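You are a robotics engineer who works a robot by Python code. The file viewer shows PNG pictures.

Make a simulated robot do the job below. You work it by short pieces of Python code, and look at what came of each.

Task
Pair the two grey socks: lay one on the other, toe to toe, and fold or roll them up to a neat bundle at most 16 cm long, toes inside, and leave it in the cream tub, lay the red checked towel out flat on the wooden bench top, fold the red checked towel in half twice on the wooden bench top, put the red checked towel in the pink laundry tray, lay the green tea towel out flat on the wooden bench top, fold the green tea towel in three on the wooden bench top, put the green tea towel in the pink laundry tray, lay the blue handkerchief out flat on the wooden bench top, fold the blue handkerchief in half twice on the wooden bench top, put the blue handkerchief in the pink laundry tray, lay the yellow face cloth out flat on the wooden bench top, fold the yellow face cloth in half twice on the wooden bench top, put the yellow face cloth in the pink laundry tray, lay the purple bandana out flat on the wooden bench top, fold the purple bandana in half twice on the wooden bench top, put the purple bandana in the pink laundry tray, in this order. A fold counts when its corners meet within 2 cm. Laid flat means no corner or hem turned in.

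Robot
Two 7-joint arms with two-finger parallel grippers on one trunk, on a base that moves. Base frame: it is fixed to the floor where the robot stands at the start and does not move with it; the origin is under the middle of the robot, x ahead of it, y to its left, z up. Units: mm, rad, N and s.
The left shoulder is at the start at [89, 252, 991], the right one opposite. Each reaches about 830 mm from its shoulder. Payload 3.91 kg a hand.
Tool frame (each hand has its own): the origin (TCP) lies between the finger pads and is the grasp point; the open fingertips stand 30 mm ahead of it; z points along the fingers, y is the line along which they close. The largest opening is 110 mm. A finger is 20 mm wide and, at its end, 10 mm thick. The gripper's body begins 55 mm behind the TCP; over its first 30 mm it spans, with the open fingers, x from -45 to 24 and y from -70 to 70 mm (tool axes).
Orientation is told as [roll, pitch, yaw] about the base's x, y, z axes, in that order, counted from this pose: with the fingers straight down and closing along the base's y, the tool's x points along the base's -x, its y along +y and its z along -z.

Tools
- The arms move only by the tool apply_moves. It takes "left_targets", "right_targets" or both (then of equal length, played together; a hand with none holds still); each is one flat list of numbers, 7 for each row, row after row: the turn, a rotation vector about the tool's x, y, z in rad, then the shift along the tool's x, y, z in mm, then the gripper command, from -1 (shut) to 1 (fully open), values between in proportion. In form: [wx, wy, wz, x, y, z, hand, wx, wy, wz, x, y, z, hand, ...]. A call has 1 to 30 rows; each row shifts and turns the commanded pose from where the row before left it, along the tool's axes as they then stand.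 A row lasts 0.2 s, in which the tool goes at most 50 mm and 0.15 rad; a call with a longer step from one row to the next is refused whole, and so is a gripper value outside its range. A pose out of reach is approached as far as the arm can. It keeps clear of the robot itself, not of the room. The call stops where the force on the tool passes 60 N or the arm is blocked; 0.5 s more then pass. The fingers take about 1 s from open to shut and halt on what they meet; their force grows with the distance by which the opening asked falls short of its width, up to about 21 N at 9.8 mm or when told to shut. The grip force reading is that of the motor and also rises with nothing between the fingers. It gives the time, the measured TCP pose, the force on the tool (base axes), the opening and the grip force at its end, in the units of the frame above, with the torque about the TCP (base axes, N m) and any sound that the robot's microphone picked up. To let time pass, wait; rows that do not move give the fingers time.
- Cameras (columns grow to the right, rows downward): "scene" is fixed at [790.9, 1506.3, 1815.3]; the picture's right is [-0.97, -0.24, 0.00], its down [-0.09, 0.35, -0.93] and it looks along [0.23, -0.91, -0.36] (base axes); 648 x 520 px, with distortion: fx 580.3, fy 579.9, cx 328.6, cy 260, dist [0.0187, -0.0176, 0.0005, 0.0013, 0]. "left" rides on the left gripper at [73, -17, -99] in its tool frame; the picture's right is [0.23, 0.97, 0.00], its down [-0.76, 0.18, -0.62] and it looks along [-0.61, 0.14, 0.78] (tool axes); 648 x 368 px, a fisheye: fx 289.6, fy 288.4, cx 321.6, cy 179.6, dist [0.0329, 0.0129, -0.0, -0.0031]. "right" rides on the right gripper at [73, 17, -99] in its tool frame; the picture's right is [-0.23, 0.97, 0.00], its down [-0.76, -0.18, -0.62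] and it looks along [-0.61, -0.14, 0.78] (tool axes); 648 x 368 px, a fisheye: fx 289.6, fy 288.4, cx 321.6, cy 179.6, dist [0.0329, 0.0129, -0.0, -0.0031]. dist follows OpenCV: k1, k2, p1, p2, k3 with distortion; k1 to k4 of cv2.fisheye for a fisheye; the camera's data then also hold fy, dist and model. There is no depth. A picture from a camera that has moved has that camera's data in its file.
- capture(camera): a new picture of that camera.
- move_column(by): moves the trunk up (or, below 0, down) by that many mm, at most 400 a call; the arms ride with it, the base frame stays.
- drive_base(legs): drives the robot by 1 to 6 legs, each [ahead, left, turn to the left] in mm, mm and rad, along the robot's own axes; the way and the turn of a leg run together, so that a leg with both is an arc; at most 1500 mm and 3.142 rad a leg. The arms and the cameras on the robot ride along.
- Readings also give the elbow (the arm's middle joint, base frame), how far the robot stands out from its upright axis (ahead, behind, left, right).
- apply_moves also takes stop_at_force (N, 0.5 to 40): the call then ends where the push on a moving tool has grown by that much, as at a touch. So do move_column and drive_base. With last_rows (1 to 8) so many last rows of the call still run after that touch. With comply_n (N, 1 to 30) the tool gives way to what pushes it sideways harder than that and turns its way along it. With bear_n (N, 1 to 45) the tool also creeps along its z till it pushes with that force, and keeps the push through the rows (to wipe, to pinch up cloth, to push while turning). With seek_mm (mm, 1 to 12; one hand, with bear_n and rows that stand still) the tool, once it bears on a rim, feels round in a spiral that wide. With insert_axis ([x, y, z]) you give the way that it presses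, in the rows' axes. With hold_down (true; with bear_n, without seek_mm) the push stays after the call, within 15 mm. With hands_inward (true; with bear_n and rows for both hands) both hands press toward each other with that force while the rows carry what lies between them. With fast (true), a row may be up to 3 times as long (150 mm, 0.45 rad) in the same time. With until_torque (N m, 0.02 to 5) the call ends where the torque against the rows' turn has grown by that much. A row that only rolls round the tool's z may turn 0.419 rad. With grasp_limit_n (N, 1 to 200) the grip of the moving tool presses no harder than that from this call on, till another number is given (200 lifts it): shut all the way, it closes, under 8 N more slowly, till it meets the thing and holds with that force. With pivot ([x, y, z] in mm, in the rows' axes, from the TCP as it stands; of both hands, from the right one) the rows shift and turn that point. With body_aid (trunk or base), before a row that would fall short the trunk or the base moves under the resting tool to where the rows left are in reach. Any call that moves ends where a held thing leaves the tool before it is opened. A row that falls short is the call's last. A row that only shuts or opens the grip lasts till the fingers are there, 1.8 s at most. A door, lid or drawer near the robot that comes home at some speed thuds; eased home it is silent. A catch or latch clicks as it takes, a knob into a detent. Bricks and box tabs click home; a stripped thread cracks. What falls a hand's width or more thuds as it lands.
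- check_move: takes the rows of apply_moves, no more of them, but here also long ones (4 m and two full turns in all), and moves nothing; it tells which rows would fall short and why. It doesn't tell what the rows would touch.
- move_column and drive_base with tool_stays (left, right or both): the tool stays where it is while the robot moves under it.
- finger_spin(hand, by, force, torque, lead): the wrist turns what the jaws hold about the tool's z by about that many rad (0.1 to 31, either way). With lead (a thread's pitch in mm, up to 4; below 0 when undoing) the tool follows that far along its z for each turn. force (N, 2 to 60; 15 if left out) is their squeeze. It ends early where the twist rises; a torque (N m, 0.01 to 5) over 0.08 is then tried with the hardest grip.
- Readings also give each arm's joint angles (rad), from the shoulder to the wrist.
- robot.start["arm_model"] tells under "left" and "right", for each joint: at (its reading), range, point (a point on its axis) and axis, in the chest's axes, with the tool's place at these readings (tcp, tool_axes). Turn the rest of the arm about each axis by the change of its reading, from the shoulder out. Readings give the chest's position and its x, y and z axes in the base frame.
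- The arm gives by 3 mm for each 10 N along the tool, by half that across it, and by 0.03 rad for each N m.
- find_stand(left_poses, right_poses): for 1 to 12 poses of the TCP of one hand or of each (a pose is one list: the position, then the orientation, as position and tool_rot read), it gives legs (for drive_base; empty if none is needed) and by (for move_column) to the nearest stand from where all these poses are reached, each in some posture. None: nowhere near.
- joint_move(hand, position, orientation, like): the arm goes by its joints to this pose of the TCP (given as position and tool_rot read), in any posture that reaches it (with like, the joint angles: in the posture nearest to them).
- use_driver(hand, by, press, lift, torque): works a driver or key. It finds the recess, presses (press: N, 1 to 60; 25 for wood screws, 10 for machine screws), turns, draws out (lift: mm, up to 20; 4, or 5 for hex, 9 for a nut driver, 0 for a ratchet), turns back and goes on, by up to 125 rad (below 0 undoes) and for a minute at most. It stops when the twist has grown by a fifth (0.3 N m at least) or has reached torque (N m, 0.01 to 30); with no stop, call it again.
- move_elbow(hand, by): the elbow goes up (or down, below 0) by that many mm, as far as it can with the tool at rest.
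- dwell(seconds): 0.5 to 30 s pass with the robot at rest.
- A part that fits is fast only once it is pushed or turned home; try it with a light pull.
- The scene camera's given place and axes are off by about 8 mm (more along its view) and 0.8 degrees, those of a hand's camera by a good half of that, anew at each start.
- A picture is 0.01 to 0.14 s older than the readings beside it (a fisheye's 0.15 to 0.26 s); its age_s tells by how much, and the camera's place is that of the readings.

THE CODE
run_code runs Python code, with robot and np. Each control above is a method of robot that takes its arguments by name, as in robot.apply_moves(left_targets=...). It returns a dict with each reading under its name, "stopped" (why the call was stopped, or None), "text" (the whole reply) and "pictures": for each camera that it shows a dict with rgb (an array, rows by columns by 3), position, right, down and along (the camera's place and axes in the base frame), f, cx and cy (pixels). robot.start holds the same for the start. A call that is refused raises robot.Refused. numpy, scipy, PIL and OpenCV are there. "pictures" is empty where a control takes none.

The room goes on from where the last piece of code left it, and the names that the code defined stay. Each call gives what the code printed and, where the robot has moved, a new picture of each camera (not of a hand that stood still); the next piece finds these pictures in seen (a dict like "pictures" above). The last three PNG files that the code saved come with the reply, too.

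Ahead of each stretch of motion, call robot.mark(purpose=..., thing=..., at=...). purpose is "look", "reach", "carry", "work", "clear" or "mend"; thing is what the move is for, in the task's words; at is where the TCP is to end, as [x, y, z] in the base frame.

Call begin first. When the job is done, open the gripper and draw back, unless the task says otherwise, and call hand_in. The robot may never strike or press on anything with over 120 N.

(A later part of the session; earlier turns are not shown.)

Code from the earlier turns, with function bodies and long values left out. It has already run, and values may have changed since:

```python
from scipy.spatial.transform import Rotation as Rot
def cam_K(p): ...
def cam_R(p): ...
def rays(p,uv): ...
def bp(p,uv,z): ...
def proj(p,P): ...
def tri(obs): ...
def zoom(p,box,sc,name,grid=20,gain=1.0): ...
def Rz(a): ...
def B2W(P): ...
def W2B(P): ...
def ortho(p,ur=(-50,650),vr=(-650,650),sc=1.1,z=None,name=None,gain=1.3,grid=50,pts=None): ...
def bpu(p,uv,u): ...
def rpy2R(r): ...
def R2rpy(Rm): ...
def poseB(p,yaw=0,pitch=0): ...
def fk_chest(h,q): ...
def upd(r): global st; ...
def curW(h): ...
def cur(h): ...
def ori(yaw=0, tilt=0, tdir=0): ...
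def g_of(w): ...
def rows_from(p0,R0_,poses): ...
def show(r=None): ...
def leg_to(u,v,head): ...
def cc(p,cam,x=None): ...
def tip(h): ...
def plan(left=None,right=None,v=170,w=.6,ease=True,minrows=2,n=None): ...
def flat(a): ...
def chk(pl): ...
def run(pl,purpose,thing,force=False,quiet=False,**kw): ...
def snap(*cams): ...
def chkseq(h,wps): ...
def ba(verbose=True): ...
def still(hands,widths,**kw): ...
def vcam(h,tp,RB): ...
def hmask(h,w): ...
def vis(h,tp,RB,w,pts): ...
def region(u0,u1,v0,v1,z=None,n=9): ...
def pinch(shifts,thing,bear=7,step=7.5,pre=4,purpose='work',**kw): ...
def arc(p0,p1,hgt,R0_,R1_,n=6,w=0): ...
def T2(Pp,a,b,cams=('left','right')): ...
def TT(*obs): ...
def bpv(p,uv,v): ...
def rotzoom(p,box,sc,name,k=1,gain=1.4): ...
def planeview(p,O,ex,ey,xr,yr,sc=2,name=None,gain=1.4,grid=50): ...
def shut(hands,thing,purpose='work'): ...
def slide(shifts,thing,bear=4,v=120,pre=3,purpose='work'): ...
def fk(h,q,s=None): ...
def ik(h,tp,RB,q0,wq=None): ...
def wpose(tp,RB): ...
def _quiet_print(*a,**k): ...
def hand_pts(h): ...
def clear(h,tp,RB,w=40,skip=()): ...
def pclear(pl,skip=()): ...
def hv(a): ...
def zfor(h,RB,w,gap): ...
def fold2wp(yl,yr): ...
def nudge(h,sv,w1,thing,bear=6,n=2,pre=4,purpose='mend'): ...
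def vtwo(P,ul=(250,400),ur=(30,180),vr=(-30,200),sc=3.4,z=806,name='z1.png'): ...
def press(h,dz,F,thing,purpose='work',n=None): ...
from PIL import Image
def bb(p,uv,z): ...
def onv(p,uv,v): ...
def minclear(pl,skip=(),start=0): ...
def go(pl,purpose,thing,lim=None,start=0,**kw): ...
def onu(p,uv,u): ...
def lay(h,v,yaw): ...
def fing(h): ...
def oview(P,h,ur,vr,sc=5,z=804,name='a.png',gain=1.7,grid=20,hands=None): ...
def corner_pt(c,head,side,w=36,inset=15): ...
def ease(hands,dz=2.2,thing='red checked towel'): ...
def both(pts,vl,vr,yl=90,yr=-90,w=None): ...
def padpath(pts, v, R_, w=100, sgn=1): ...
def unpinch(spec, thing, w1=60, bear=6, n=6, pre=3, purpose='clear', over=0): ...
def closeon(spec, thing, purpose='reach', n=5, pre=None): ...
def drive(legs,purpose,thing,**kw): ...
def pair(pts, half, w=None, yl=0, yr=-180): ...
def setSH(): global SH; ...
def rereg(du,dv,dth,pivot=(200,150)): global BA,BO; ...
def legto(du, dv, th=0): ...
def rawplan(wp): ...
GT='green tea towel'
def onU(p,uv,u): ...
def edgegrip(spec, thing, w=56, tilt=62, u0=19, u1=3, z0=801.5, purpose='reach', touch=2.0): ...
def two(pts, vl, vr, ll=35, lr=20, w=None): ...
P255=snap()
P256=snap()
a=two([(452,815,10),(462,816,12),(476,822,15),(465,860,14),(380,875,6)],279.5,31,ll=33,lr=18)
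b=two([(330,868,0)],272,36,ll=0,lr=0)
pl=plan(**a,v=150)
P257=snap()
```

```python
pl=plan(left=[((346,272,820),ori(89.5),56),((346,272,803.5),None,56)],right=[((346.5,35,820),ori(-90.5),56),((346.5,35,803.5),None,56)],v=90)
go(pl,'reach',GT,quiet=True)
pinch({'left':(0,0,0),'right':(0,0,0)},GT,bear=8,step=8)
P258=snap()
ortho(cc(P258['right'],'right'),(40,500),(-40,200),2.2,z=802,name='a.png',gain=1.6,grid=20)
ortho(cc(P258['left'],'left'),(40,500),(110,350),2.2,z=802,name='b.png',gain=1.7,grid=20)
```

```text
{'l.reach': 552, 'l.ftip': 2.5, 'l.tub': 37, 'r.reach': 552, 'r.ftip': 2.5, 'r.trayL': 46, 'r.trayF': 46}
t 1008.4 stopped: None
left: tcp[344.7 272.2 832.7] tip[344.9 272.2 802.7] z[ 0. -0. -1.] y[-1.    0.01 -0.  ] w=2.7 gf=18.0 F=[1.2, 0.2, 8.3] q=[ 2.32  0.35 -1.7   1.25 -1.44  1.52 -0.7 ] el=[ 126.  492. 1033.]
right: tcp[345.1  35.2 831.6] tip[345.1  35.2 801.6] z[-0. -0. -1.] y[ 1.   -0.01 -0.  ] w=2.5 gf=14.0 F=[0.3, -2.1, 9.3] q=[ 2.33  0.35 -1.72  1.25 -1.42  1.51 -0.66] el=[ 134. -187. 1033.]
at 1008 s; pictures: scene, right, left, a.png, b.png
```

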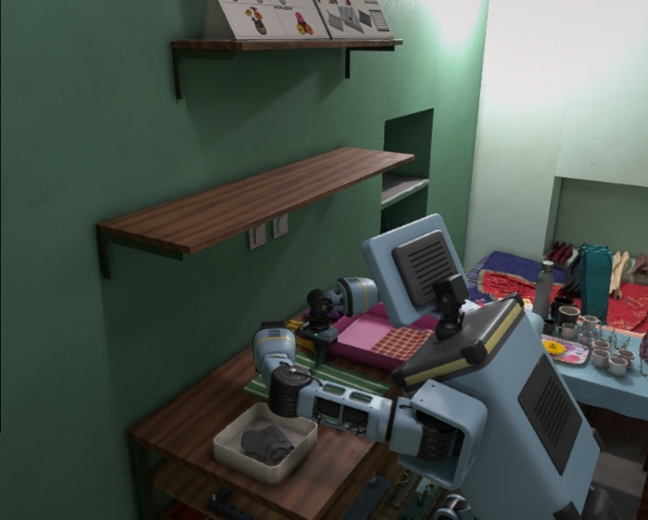

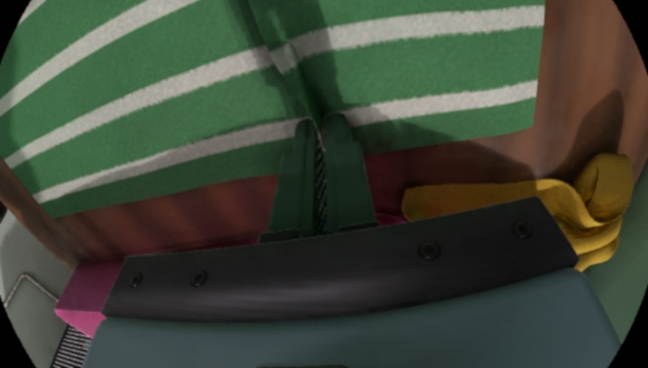

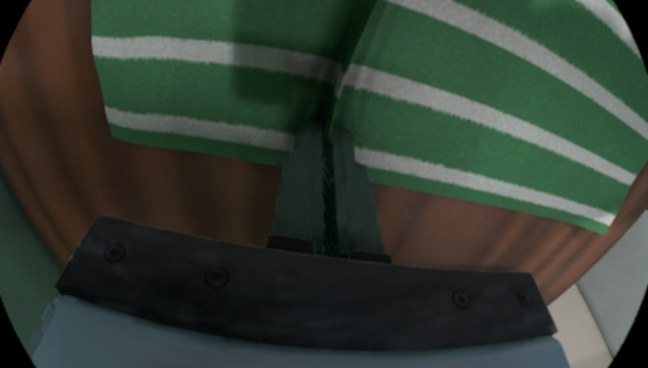

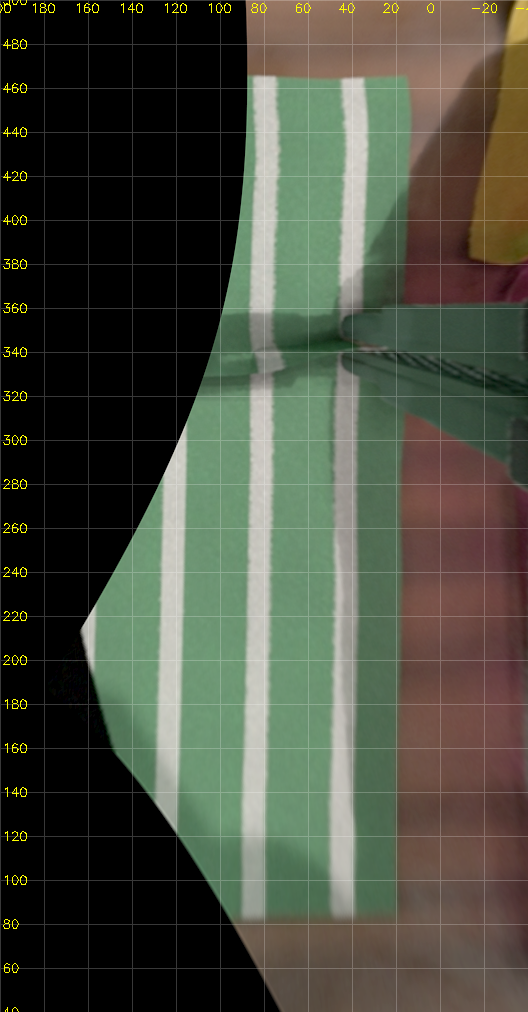

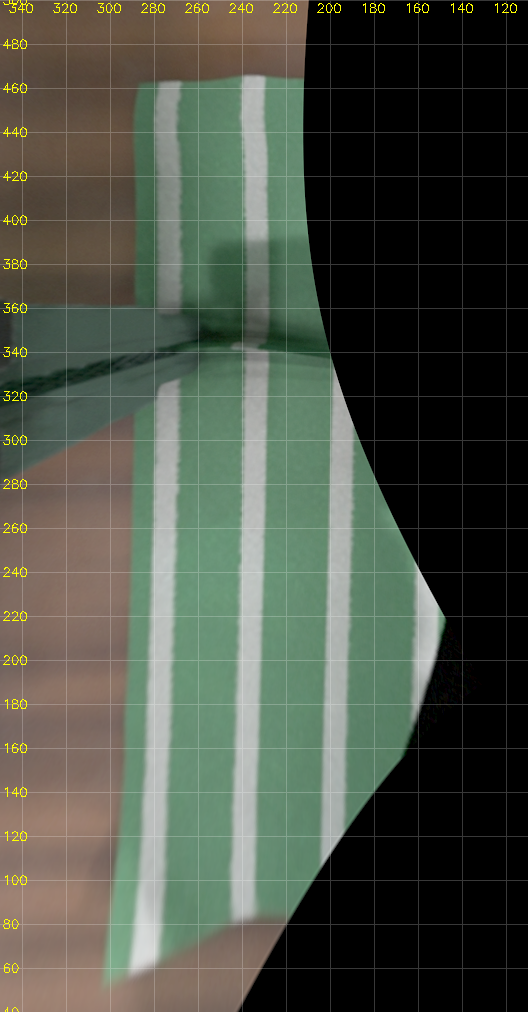

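```python
ease(['left','right'],thing=GT)
def both2(pts,w=None):
    return dict(left=[((u,vl,z),ori(89.5,t,0),w) for u,z,t,vl,vr in pts],right=[((u,vr,z),ori(-90.5,t,0),w) for u,z,t,vl,vr in pts])
pl=plan(**both2([(335,838,0,272,35),(296,888,0,272.5,35.5),(223,914,4,273.5,36.5),(160,892,9,274.5,37.5),(123,848,13,275,38),(106,814,16,275,38)]),v=150)
go(pl,'work',GT,lim=dict(ftip=-1))
P259=snap()
oview(P259,'left',(50,270),(170,330),sc=5,z=804,name='a.png')
oview(P259,'right',(50,270),(-10,150),sc=5,z=804,name='b.png')
```

```text
t 1009.3 stopped: None
left: tcp[344.4 272.6 832.8] tip[344.5 272.6 802.8] z[ 0. -0. -1.] y[-1.    0.01 -0.  ] w=2.7 gf=18.3 F=[-0.2, -1.7, 3.6] q=[ 2.32  0.35 -1.7   1.25 -1.44  1.52 -0.7 ] el=[ 123.  489. 1030.]
right: tcp[345.1  35.2 831.7] tip[345.   35.1 801.7] z[-0. -0. -1.] y[ 1.   -0.01 -0.  ] w=2.5 gf=14.1 F=[0.1, 0.8, 2.7] q=[ 2.33  0.35 -1.72  1.25 -1.42  1.52 -0.66] el=[ 134. -187. 1033.]
{'l.reach': 548, 'l.ftip': 9.8, 'l.tub': 41, 'r.trayN': 45, 'r.reach': 550, 'r.ftip': 9.0, 'r.trayL': 44, 'r.trayF': 51}
rows 13
t 1012.4 stopped: None
left: tcp[ 96.3 272.7 841. ] tip[104.4 272.7 812.1] z[ 0.27 -0.   -0.96] y[-0.96  0.01 -0.27] w=2.7 gf=18.0 F=[-1.1, -0.3, -0.5] q=[ 2.49  0.63 -1.72  2.46 -1.67  1.47  0.24] el=[  81.  576. 1068.]
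right: tcp[ 98.2  36.9 839.4] tip[106.3  37.1 810.5] z[ 0.27  0.   -0.96] y[ 0.96 -0.01  0.27] w=2.5 gf=14.0 F=[-0.5, 0.0, 0.2] q=[ 2.51  0.61 -1.74  2.45 -1.67  1.46  0.29] el=[  91. -263. 1070.]
at 1012 s; pictures: scene, right, left, a.png, b.png
```

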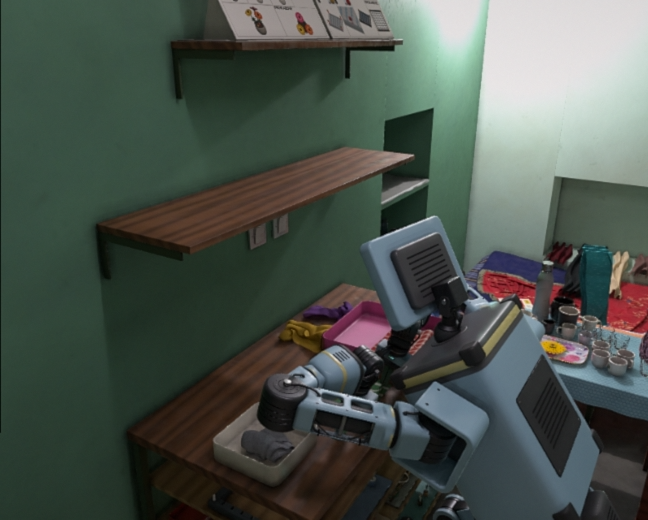

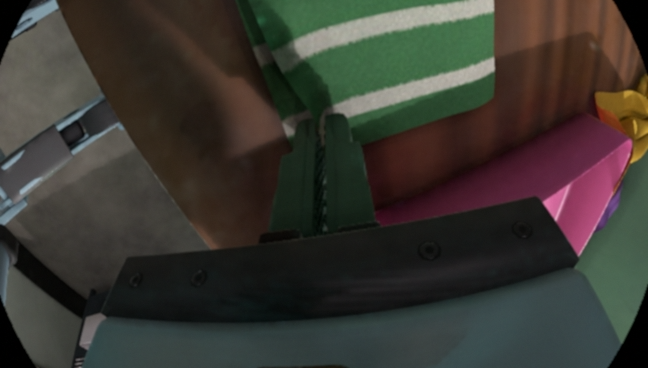

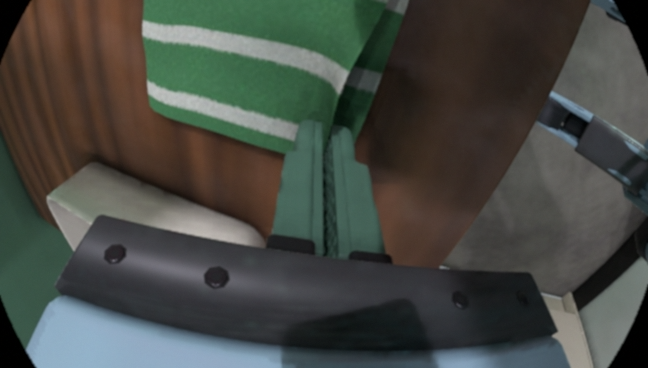

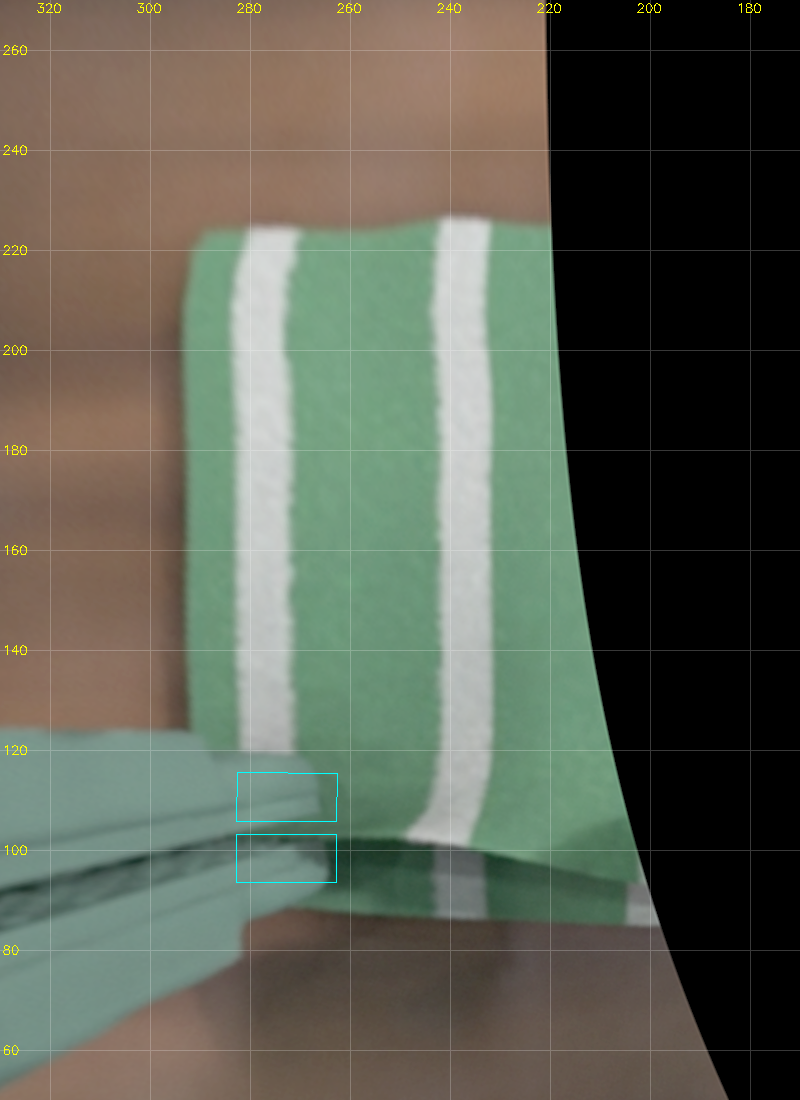

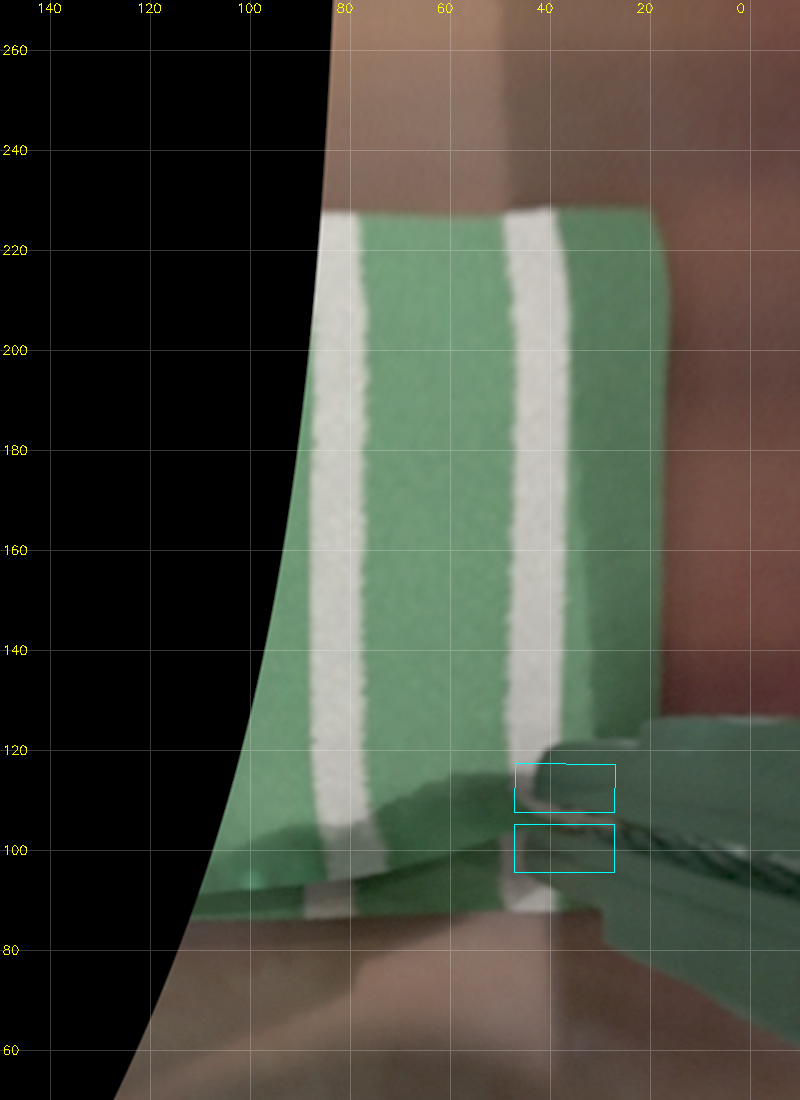

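```python
a=both2([(103,812,16,275,38),(96,813,16,275,38),(88,840,12,275,38),(150,885,0,262,50)])
for h in a:
    a[h]=[(p,R_,w) for (p,R_,_),w in zip(a[h],(0,22,24,10))]
go(plan(**a,v=120),'clear',GT)
P260=snap()
oview(P260,'left',(50,270),(150,330),sc=5,z=805,name='a.png')
oview(P260,'right',(50,270),(-10,170),sc=5,z=805,name='b.png')
```

```text
{'l.reach': 382, 'l.ftip': 6.6, 'l.tub': 48, 'r.trayN': 44, 'r.reach': 386, 'r.ftip': 6.7, 'r.trayL': 44}
rows 8
t 1014.7 stopped: None
left: tcp[152.1 264.5 914.5] tip[152.  264.4 884.5] z[-0. -0. -1.] y[-1.    0.01  0.  ] w=9.2 gf=0.1 F=[-0.2, -0.8, 1.7] q=[ 2.52  0.59 -1.58  2.03 -1.26  1.6  -0.14] el=[  81.  563. 1085.]
right: tcp[149.1  49.7 915.7] tip[149.1  49.7 885.7] z[-0. -0. -1.] y[ 1.   -0.01 -0.  ] w=9.9 gf=0.1 F=[0.3, 0.1, -0.4] q=[ 2.54  0.56 -1.59  2.04 -1.24  1.59 -0.09] el=[  93. -251. 1094.]
at 1015 s; pictures: scene, right, left, a.png, b.png
```

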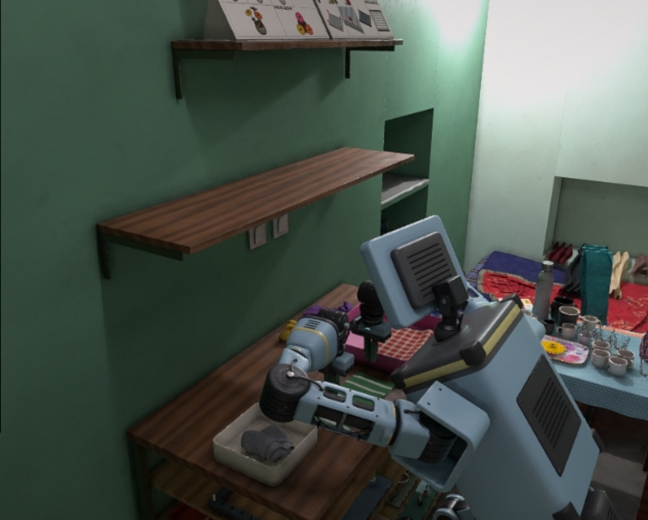

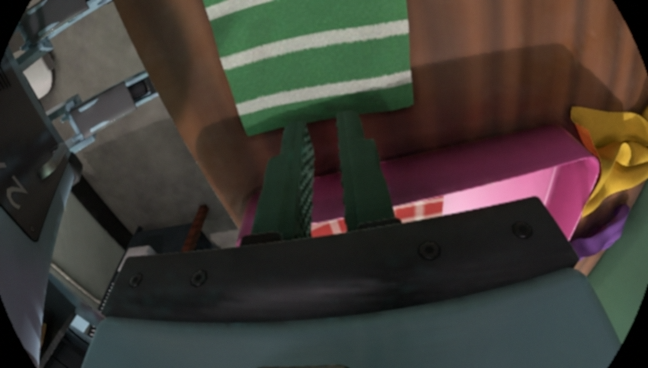

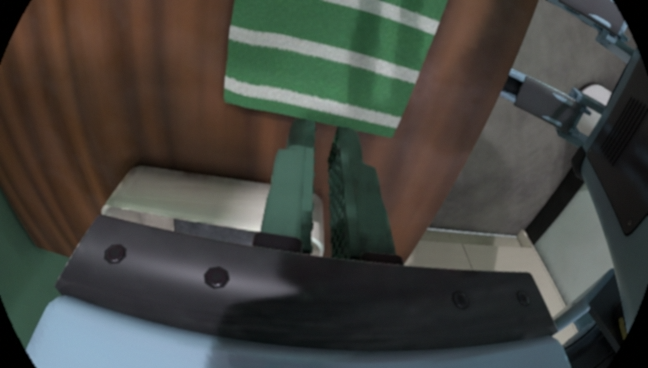

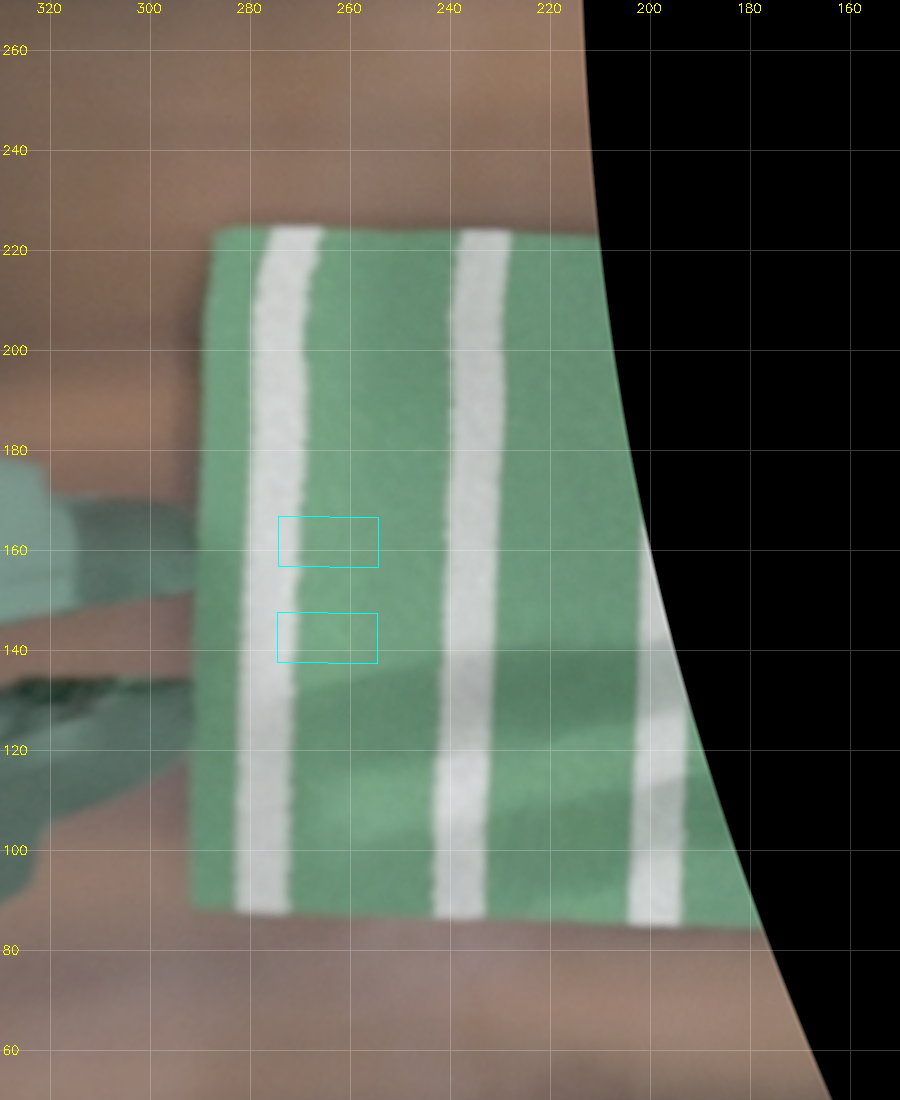

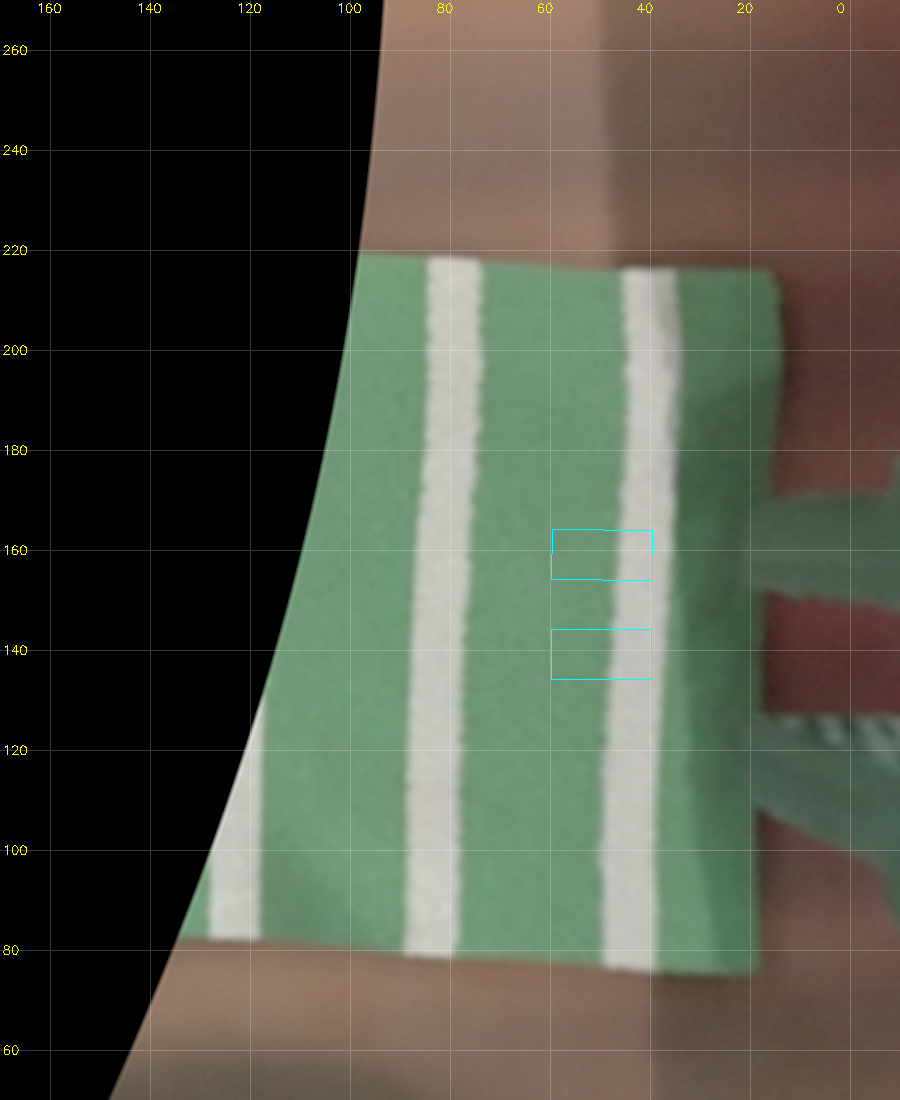

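```python
pl=plan(left=[((160,262,812),ori(89.5),0)],right=[((149,48,812),ori(-90.5),0)],v=130)
go(pl,'reach',GT,quiet=True)
slide({'left':(-112,0,0),'right':(-101,0,0)},GT,bear=3,v=120,pre=6,purpose='carry')
P261=snap()
oview(P261,'left',(-60,180),(170,330),sc=4.5,z=804,name='a.png')
oview(P261,'right',(-60,180),(-10,150),sc=4.5,z=804,name='b.png')
```

```text
{'l.reach': 381, 'l.ftip': 11.0, 'l.tub': 50, 'r.reach': 384, 'r.ftip': 11.0}
t 1018.9 stopped: None
left: tcp[ 46.7 261.3 832.7] tip[ 46.7 261.3 802.7] z[ 0.  0. -1.] y[-1.    0.01 -0.  ] w=0.0 gf=16.5 F=[1.4, 0.1, 3.0] q=[ 2.42  0.59 -1.65  2.42 -1.42  1.47  0.24] el=[  93.  562. 1051.]
right: tcp[ 49.   47.4 832.4] tip[ 49.1  47.4 802.4] z[ 0.01 -0.   -1.  ] y[ 1.   -0.02  0.01] w=0.1 gf=16.4 F=[0.3, 0.2, 2.3] q=[ 2.44  0.57 -1.66  2.42 -1.42  1.45  0.29] el=[ 101. -255. 1057.]
at 1019 s; pictures: scene, right, left, a.png, b.png
```

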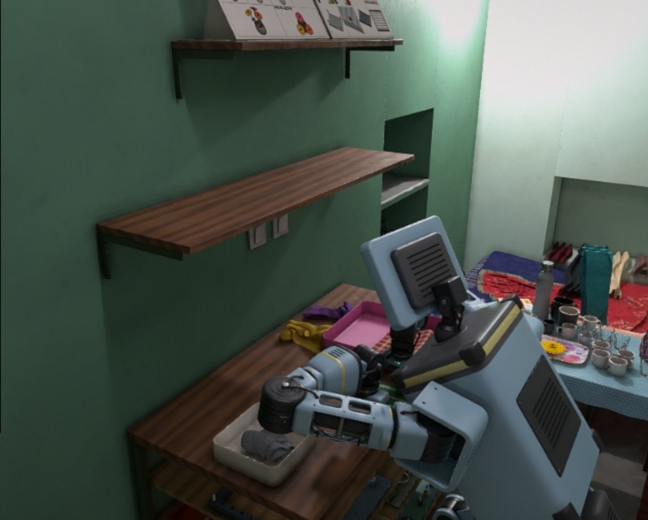

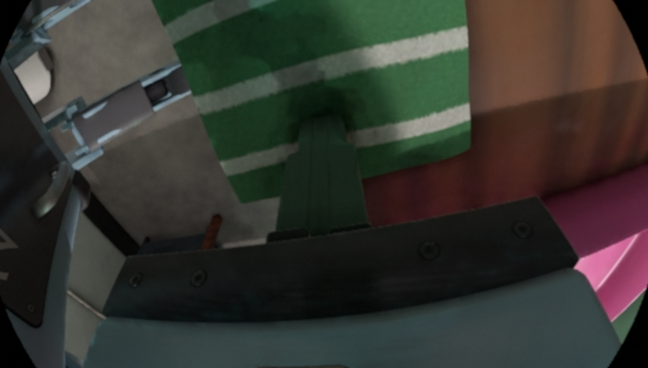

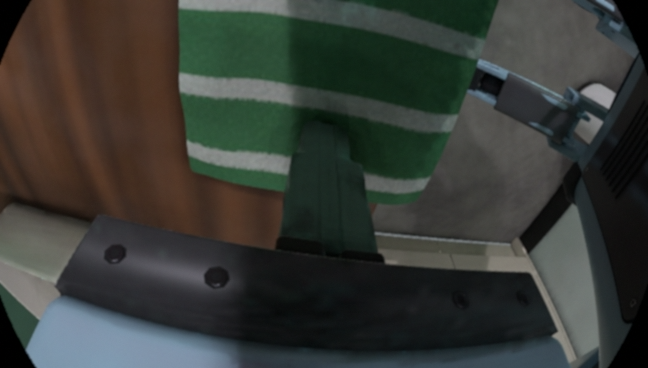

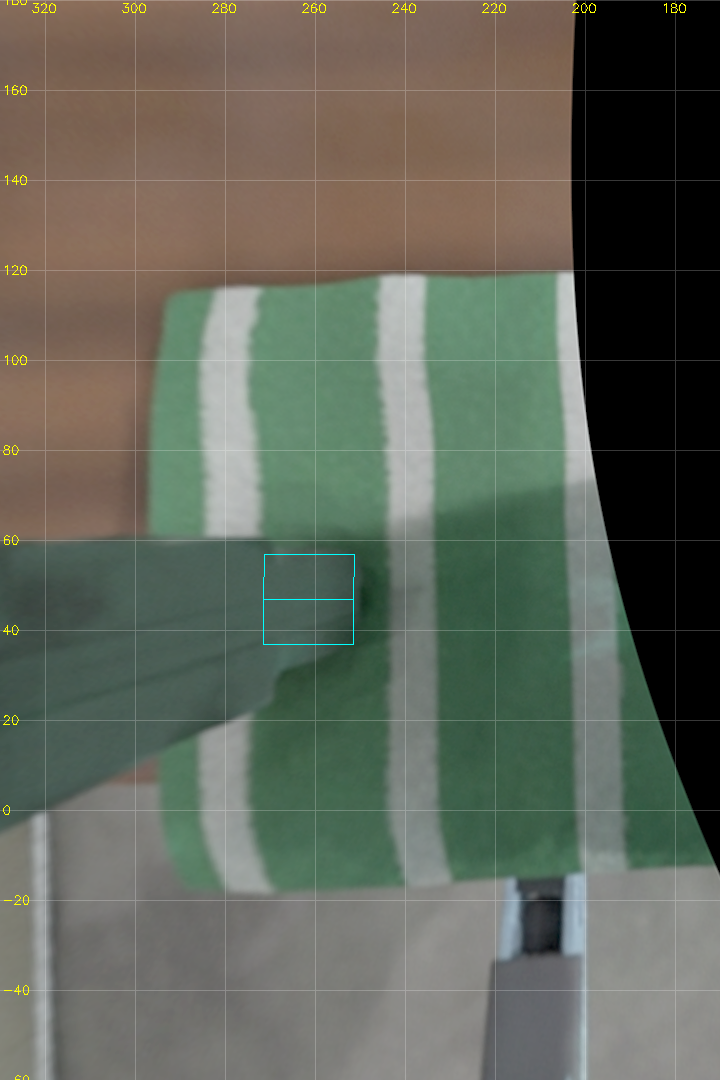

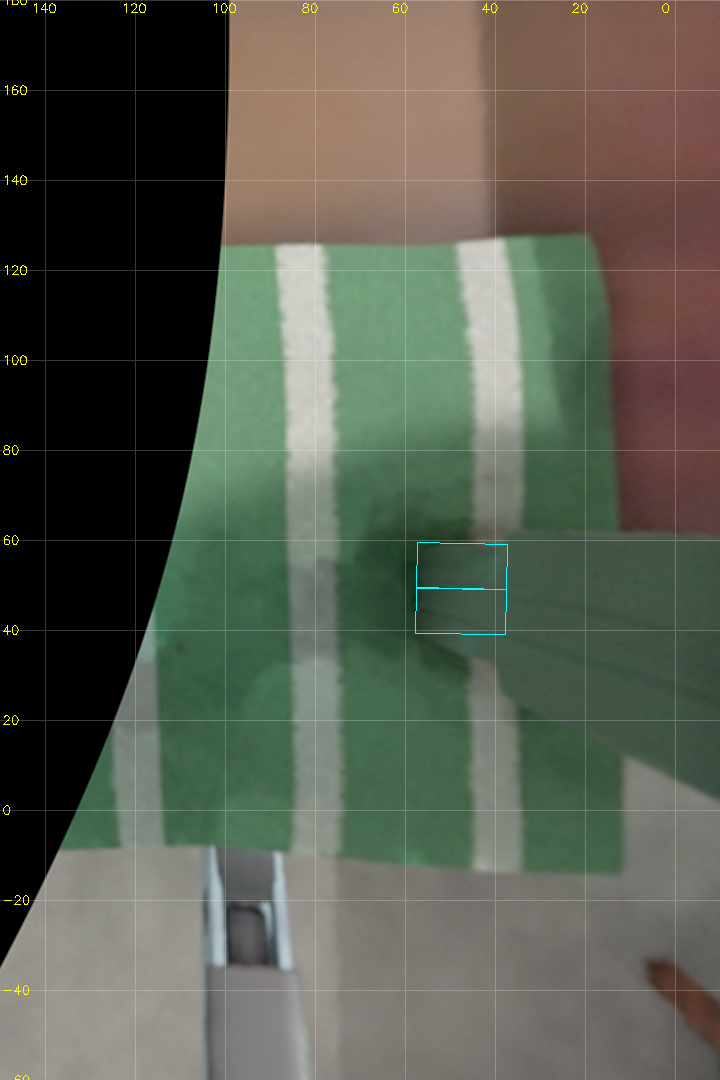

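```python
pl=plan(left=[((48,262,832),None,None),((150,266,862),ori(90,24,0),44)],right=[((50,47,832),None,None),((150,42,862),ori(-90,24,0),44)])
go(pl,'clear',GT,quiet=True)
drive([legto(-290,0)],'reach',GT)
pl=plan(**both([(-95,830,42),(-52,806,60)],268,38,w=50))
go(pl,'reach',GT,lim=dict(ftip=-40))
P262=snap('left','right')
zoom(P262['left'],(220,20,420,200),5,'a.png',gain=2.0,grid=10)
zoom(P262['right'],(240,10,440,190),5,'b.png',gain=2.0,grid=10)
```

```text
{'l.reach': 291, 'l.ftip': 13.1, 'l.tub': 54, 'r.reach': 295, 'r.ftip': 12.9}
base offset [-288.2   -0.3] heading 0.007 dz 1
t 1023.2 stopped: None
left: tcp[-149.2  265.2  888. ] tip[-137.   265.1  860.6] z[ 0.41 -0.   -0.91] y[-0.91  0.01 -0.41] w=43.4 gf=0.0 F=[0.4, -1.0, -0.3] q=[ 2.54  0.61 -1.65  2.37 -1.7   1.53  0.17] el=[-211.  572. 1089.]
right: tcp[-150.6   43.   889.1] tip[-138.5   43.2  861.7] z[ 0.4   0.01 -0.91] y[0.91 0.   0.4 ] w=43.7 gf=0.0 F=[-1.1, 0.0, 0.2] q=[ 2.57  0.61 -1.67  2.38 -1.69  1.51  0.21] el=[-207. -263. 1098.]
{'l.reach': 291, 'l.ftip': -25.3, 'r.reach': 292, 'r.ftip': -25.3}
rows 7
t 1025.7 stopped: None
left: tcp[-75.8 268.5 822.1] tip[-50.  268.5 806.9] z[ 0.86  0.   -0.51] y[-0.51 -0.   -0.86] w=49.6 gf=0.0 F=[0.5, -0.4, 0.2] q=[ 2.38  0.53 -2.02  2.42 -2.72  1.64  0.46] el=[-179.  551. 1031.]
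right: tcp[-77.8  37.6 820.5] tip[-51.8  37.6 805.5] z[ 0.87  0.   -0.5 ] y[0.5  0.   0.87] w=50.0 gf=0.1 F=[0.4, 0.2, 0.2] q=[ 2.39  0.52 -2.05  2.42 -2.72  1.66  0.49] el=[-175. -240. 1034.]
at 1026 s; pictures: scene, right, left, a.png, b.png
```

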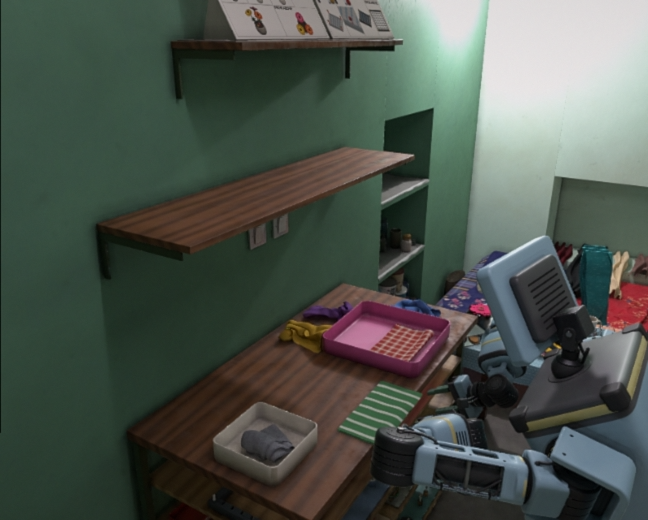

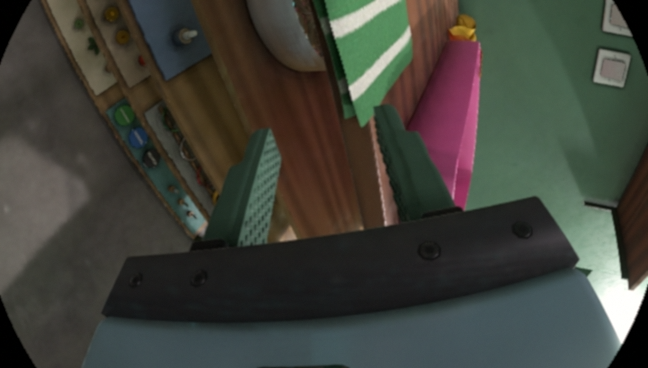

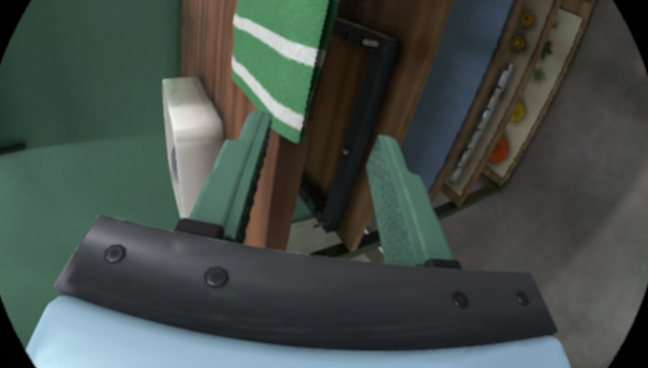

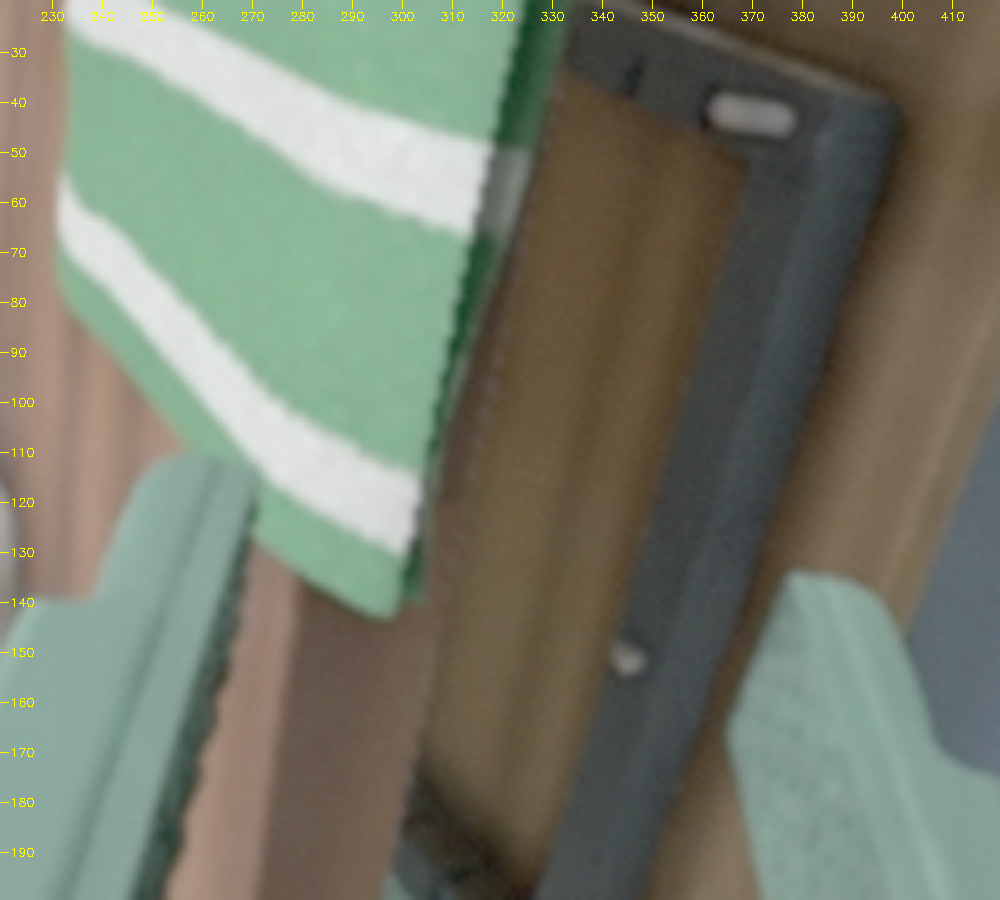

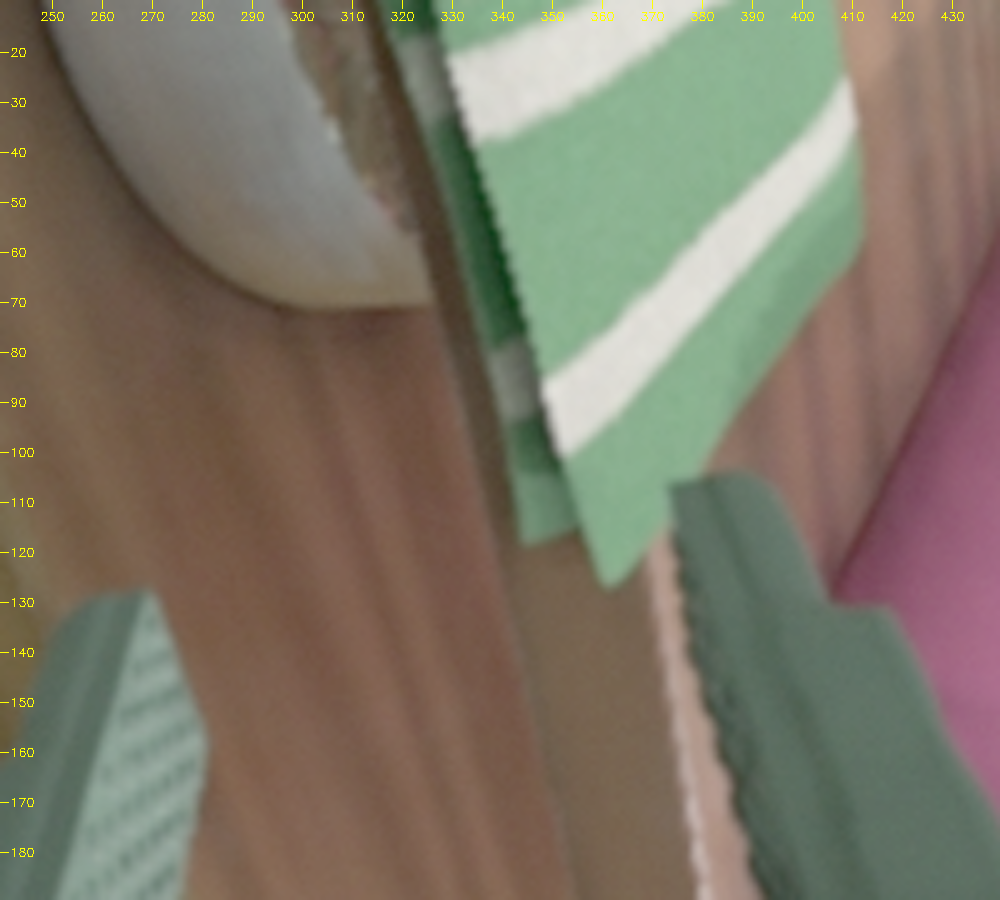

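```python
show()
```

```text
t 1025.7 stopped: None
left: tcp[-75.8 268.5 822.1] tip[-50.  268.5 806.9] z[ 0.86  0.   -0.51] y[-0.51 -0.   -0.86] w=49.6 gf=0.0 F=[0.5, -0.4, 0.2] q=[ 2.38  0.53 -2.02  2.42 -2.72  1.64  0.46] el=[-179.  551. 1031.]
right: tcp[-77.8  37.6 820.5] tip[-51.8  37.6 805.5] z[ 0.87  0.   -0.5 ] y[0.5  0.   0.87] w=50.0 gf=0.1 F=[0.4, 0.2, 0.2] q=[ 2.39  0.52 -2.05  2.42 -2.72  1.66  0.49] el=[-175. -240. 1034.]
at 1026 s; pictures: none, as the robot has not moved
```

```python
P=snap()
Image.fromarray(P['left']['rgb']).resize((1296,736)).save('a.png')
Image.fromarray(P['right']['rgb']).resize((1296,736)).save('b.png')
Image.fromarray(P['scene']['rgb']).resize((1296,1040)).save('c.png')
```

```text
at 1026 s; pictures: a.png, b.png, c.png
```

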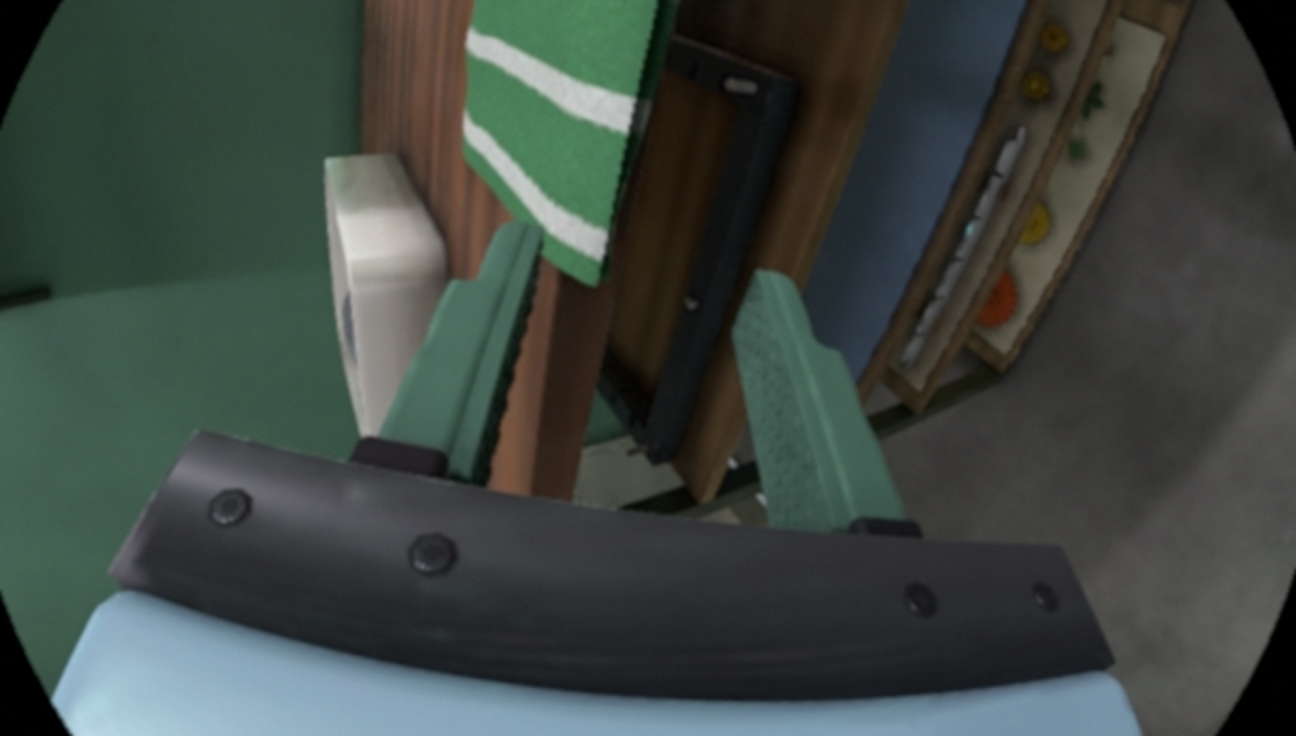

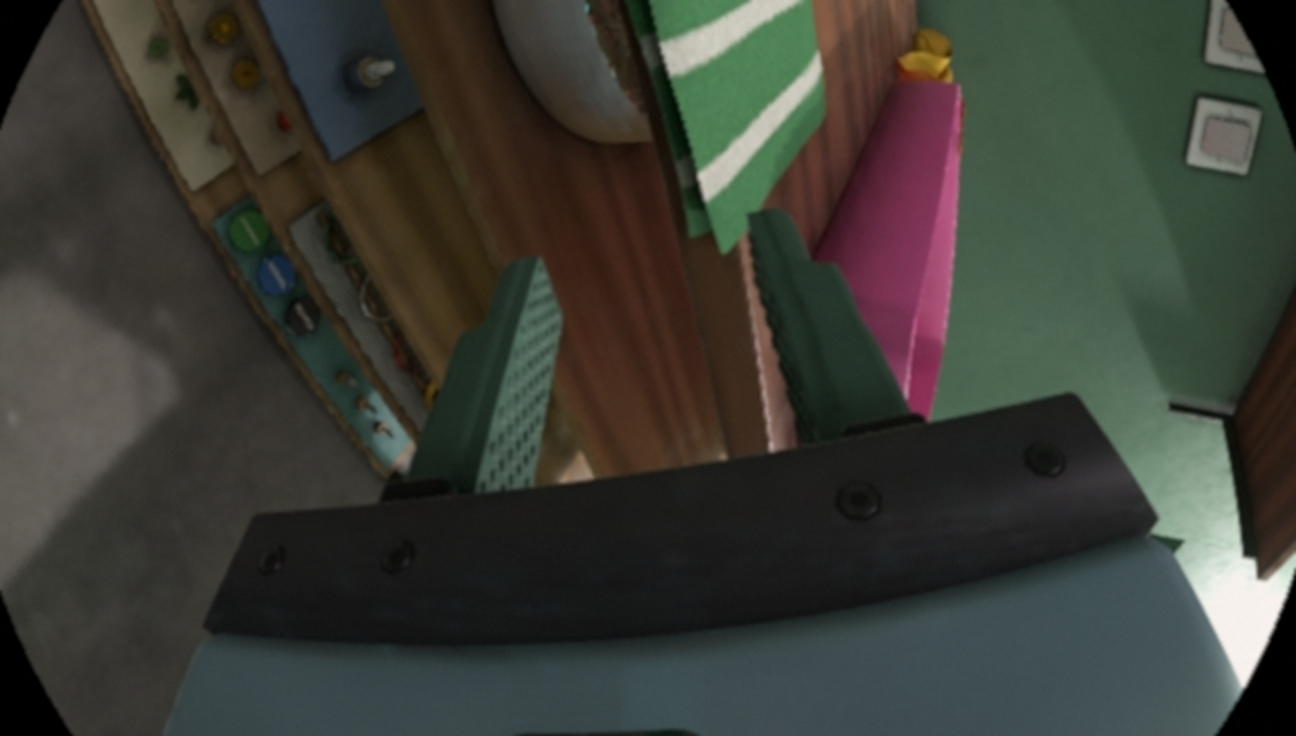

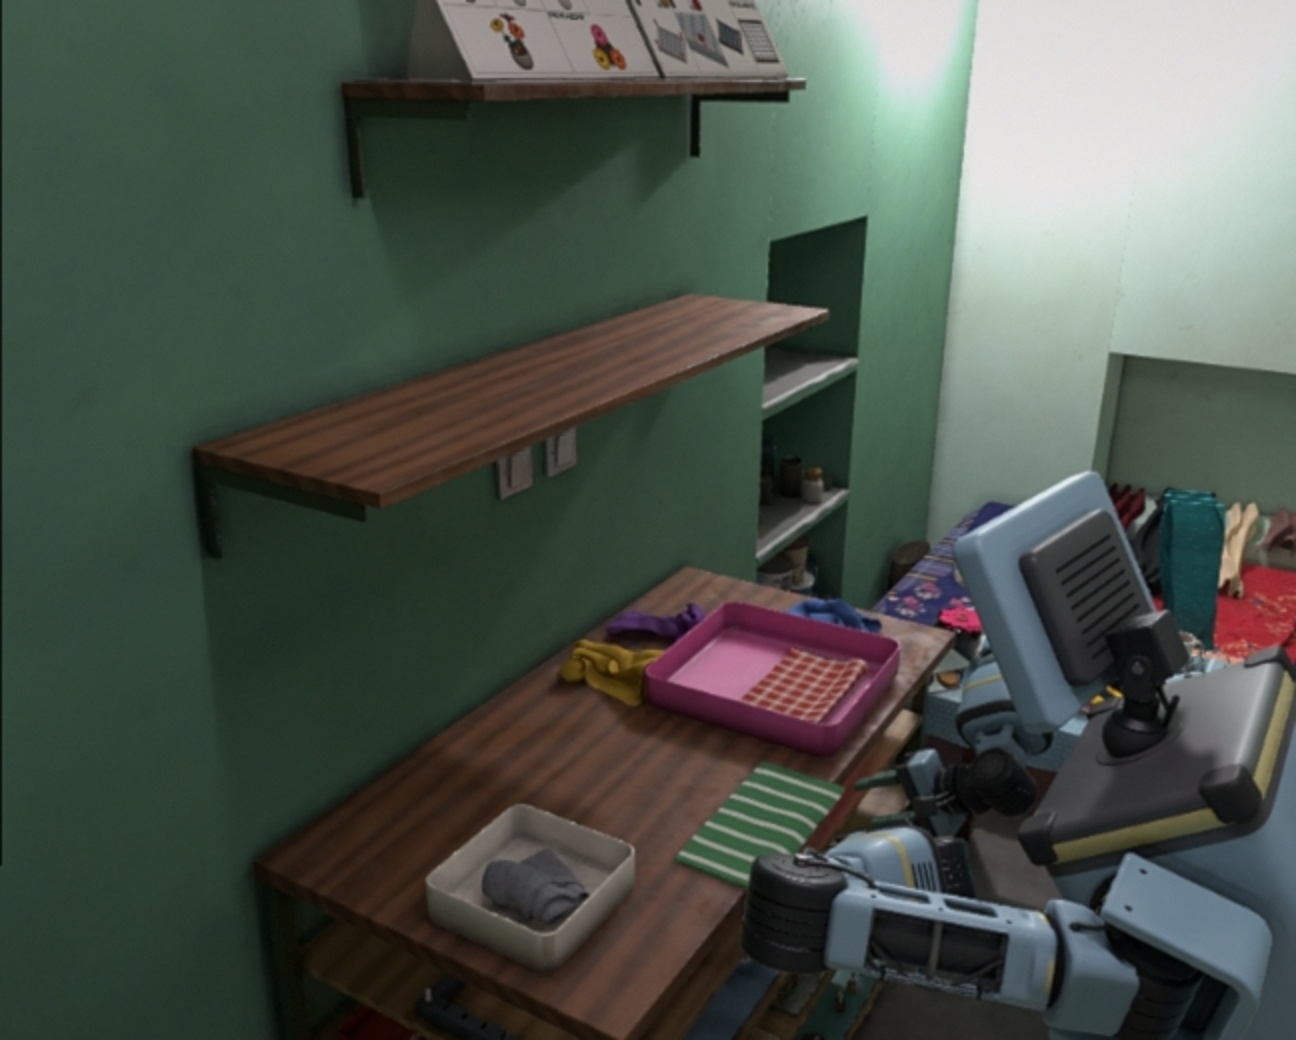

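```python
pl=plan(left=[((-22,268,800),ori(90,62,0),50),((1,268,797),ori(90,63,0),50)],right=[((-20,38,799),ori(-90,62,0),50),((5,38,796),ori(-90,63,0),50)],v=100)
go(pl,'reach',GT,lim=dict(ftip=-40))
P=snap('left','right')
Image.fromarray(P['left']['rgb']).resize((1296,736)).save('a.png')
Image.fromarray(P['right']['rgb']).resize((1296,736)).save('b.png')
```

```text
{'l.reach': 327, 'l.ftip': -35.2, 'r.reach': 331, 'r.ftip': -36.2}
rows 5
t 1027.1 stopped: None
left: tcp[-25.5 269.1 810.5] tip[  1.3 269.  797.1] z[ 0.89 -0.   -0.45] y[-0.45  0.   -0.89] w=49.6 gf=0.1 F=[-0.1, 0.4, -0.6] q=[ 2.34  0.53 -2.06  2.26 -2.84  1.52  0.42] el=[-183.  552. 1020.]
right: tcp[-23.7  37.9 810.4] tip[  3.   37.8 796.7] z[ 0.89 -0.   -0.46] y[ 0.46 -0.    0.89] w=50.0 gf=0.1 F=[0.2, 0.4, 0.4] q=[ 2.37  0.52 -2.09  2.25 -2.81  1.52  0.45] el=[-175. -240. 1027.]
at 1027 s; pictures: scene, right, left, a.png, b.png
```

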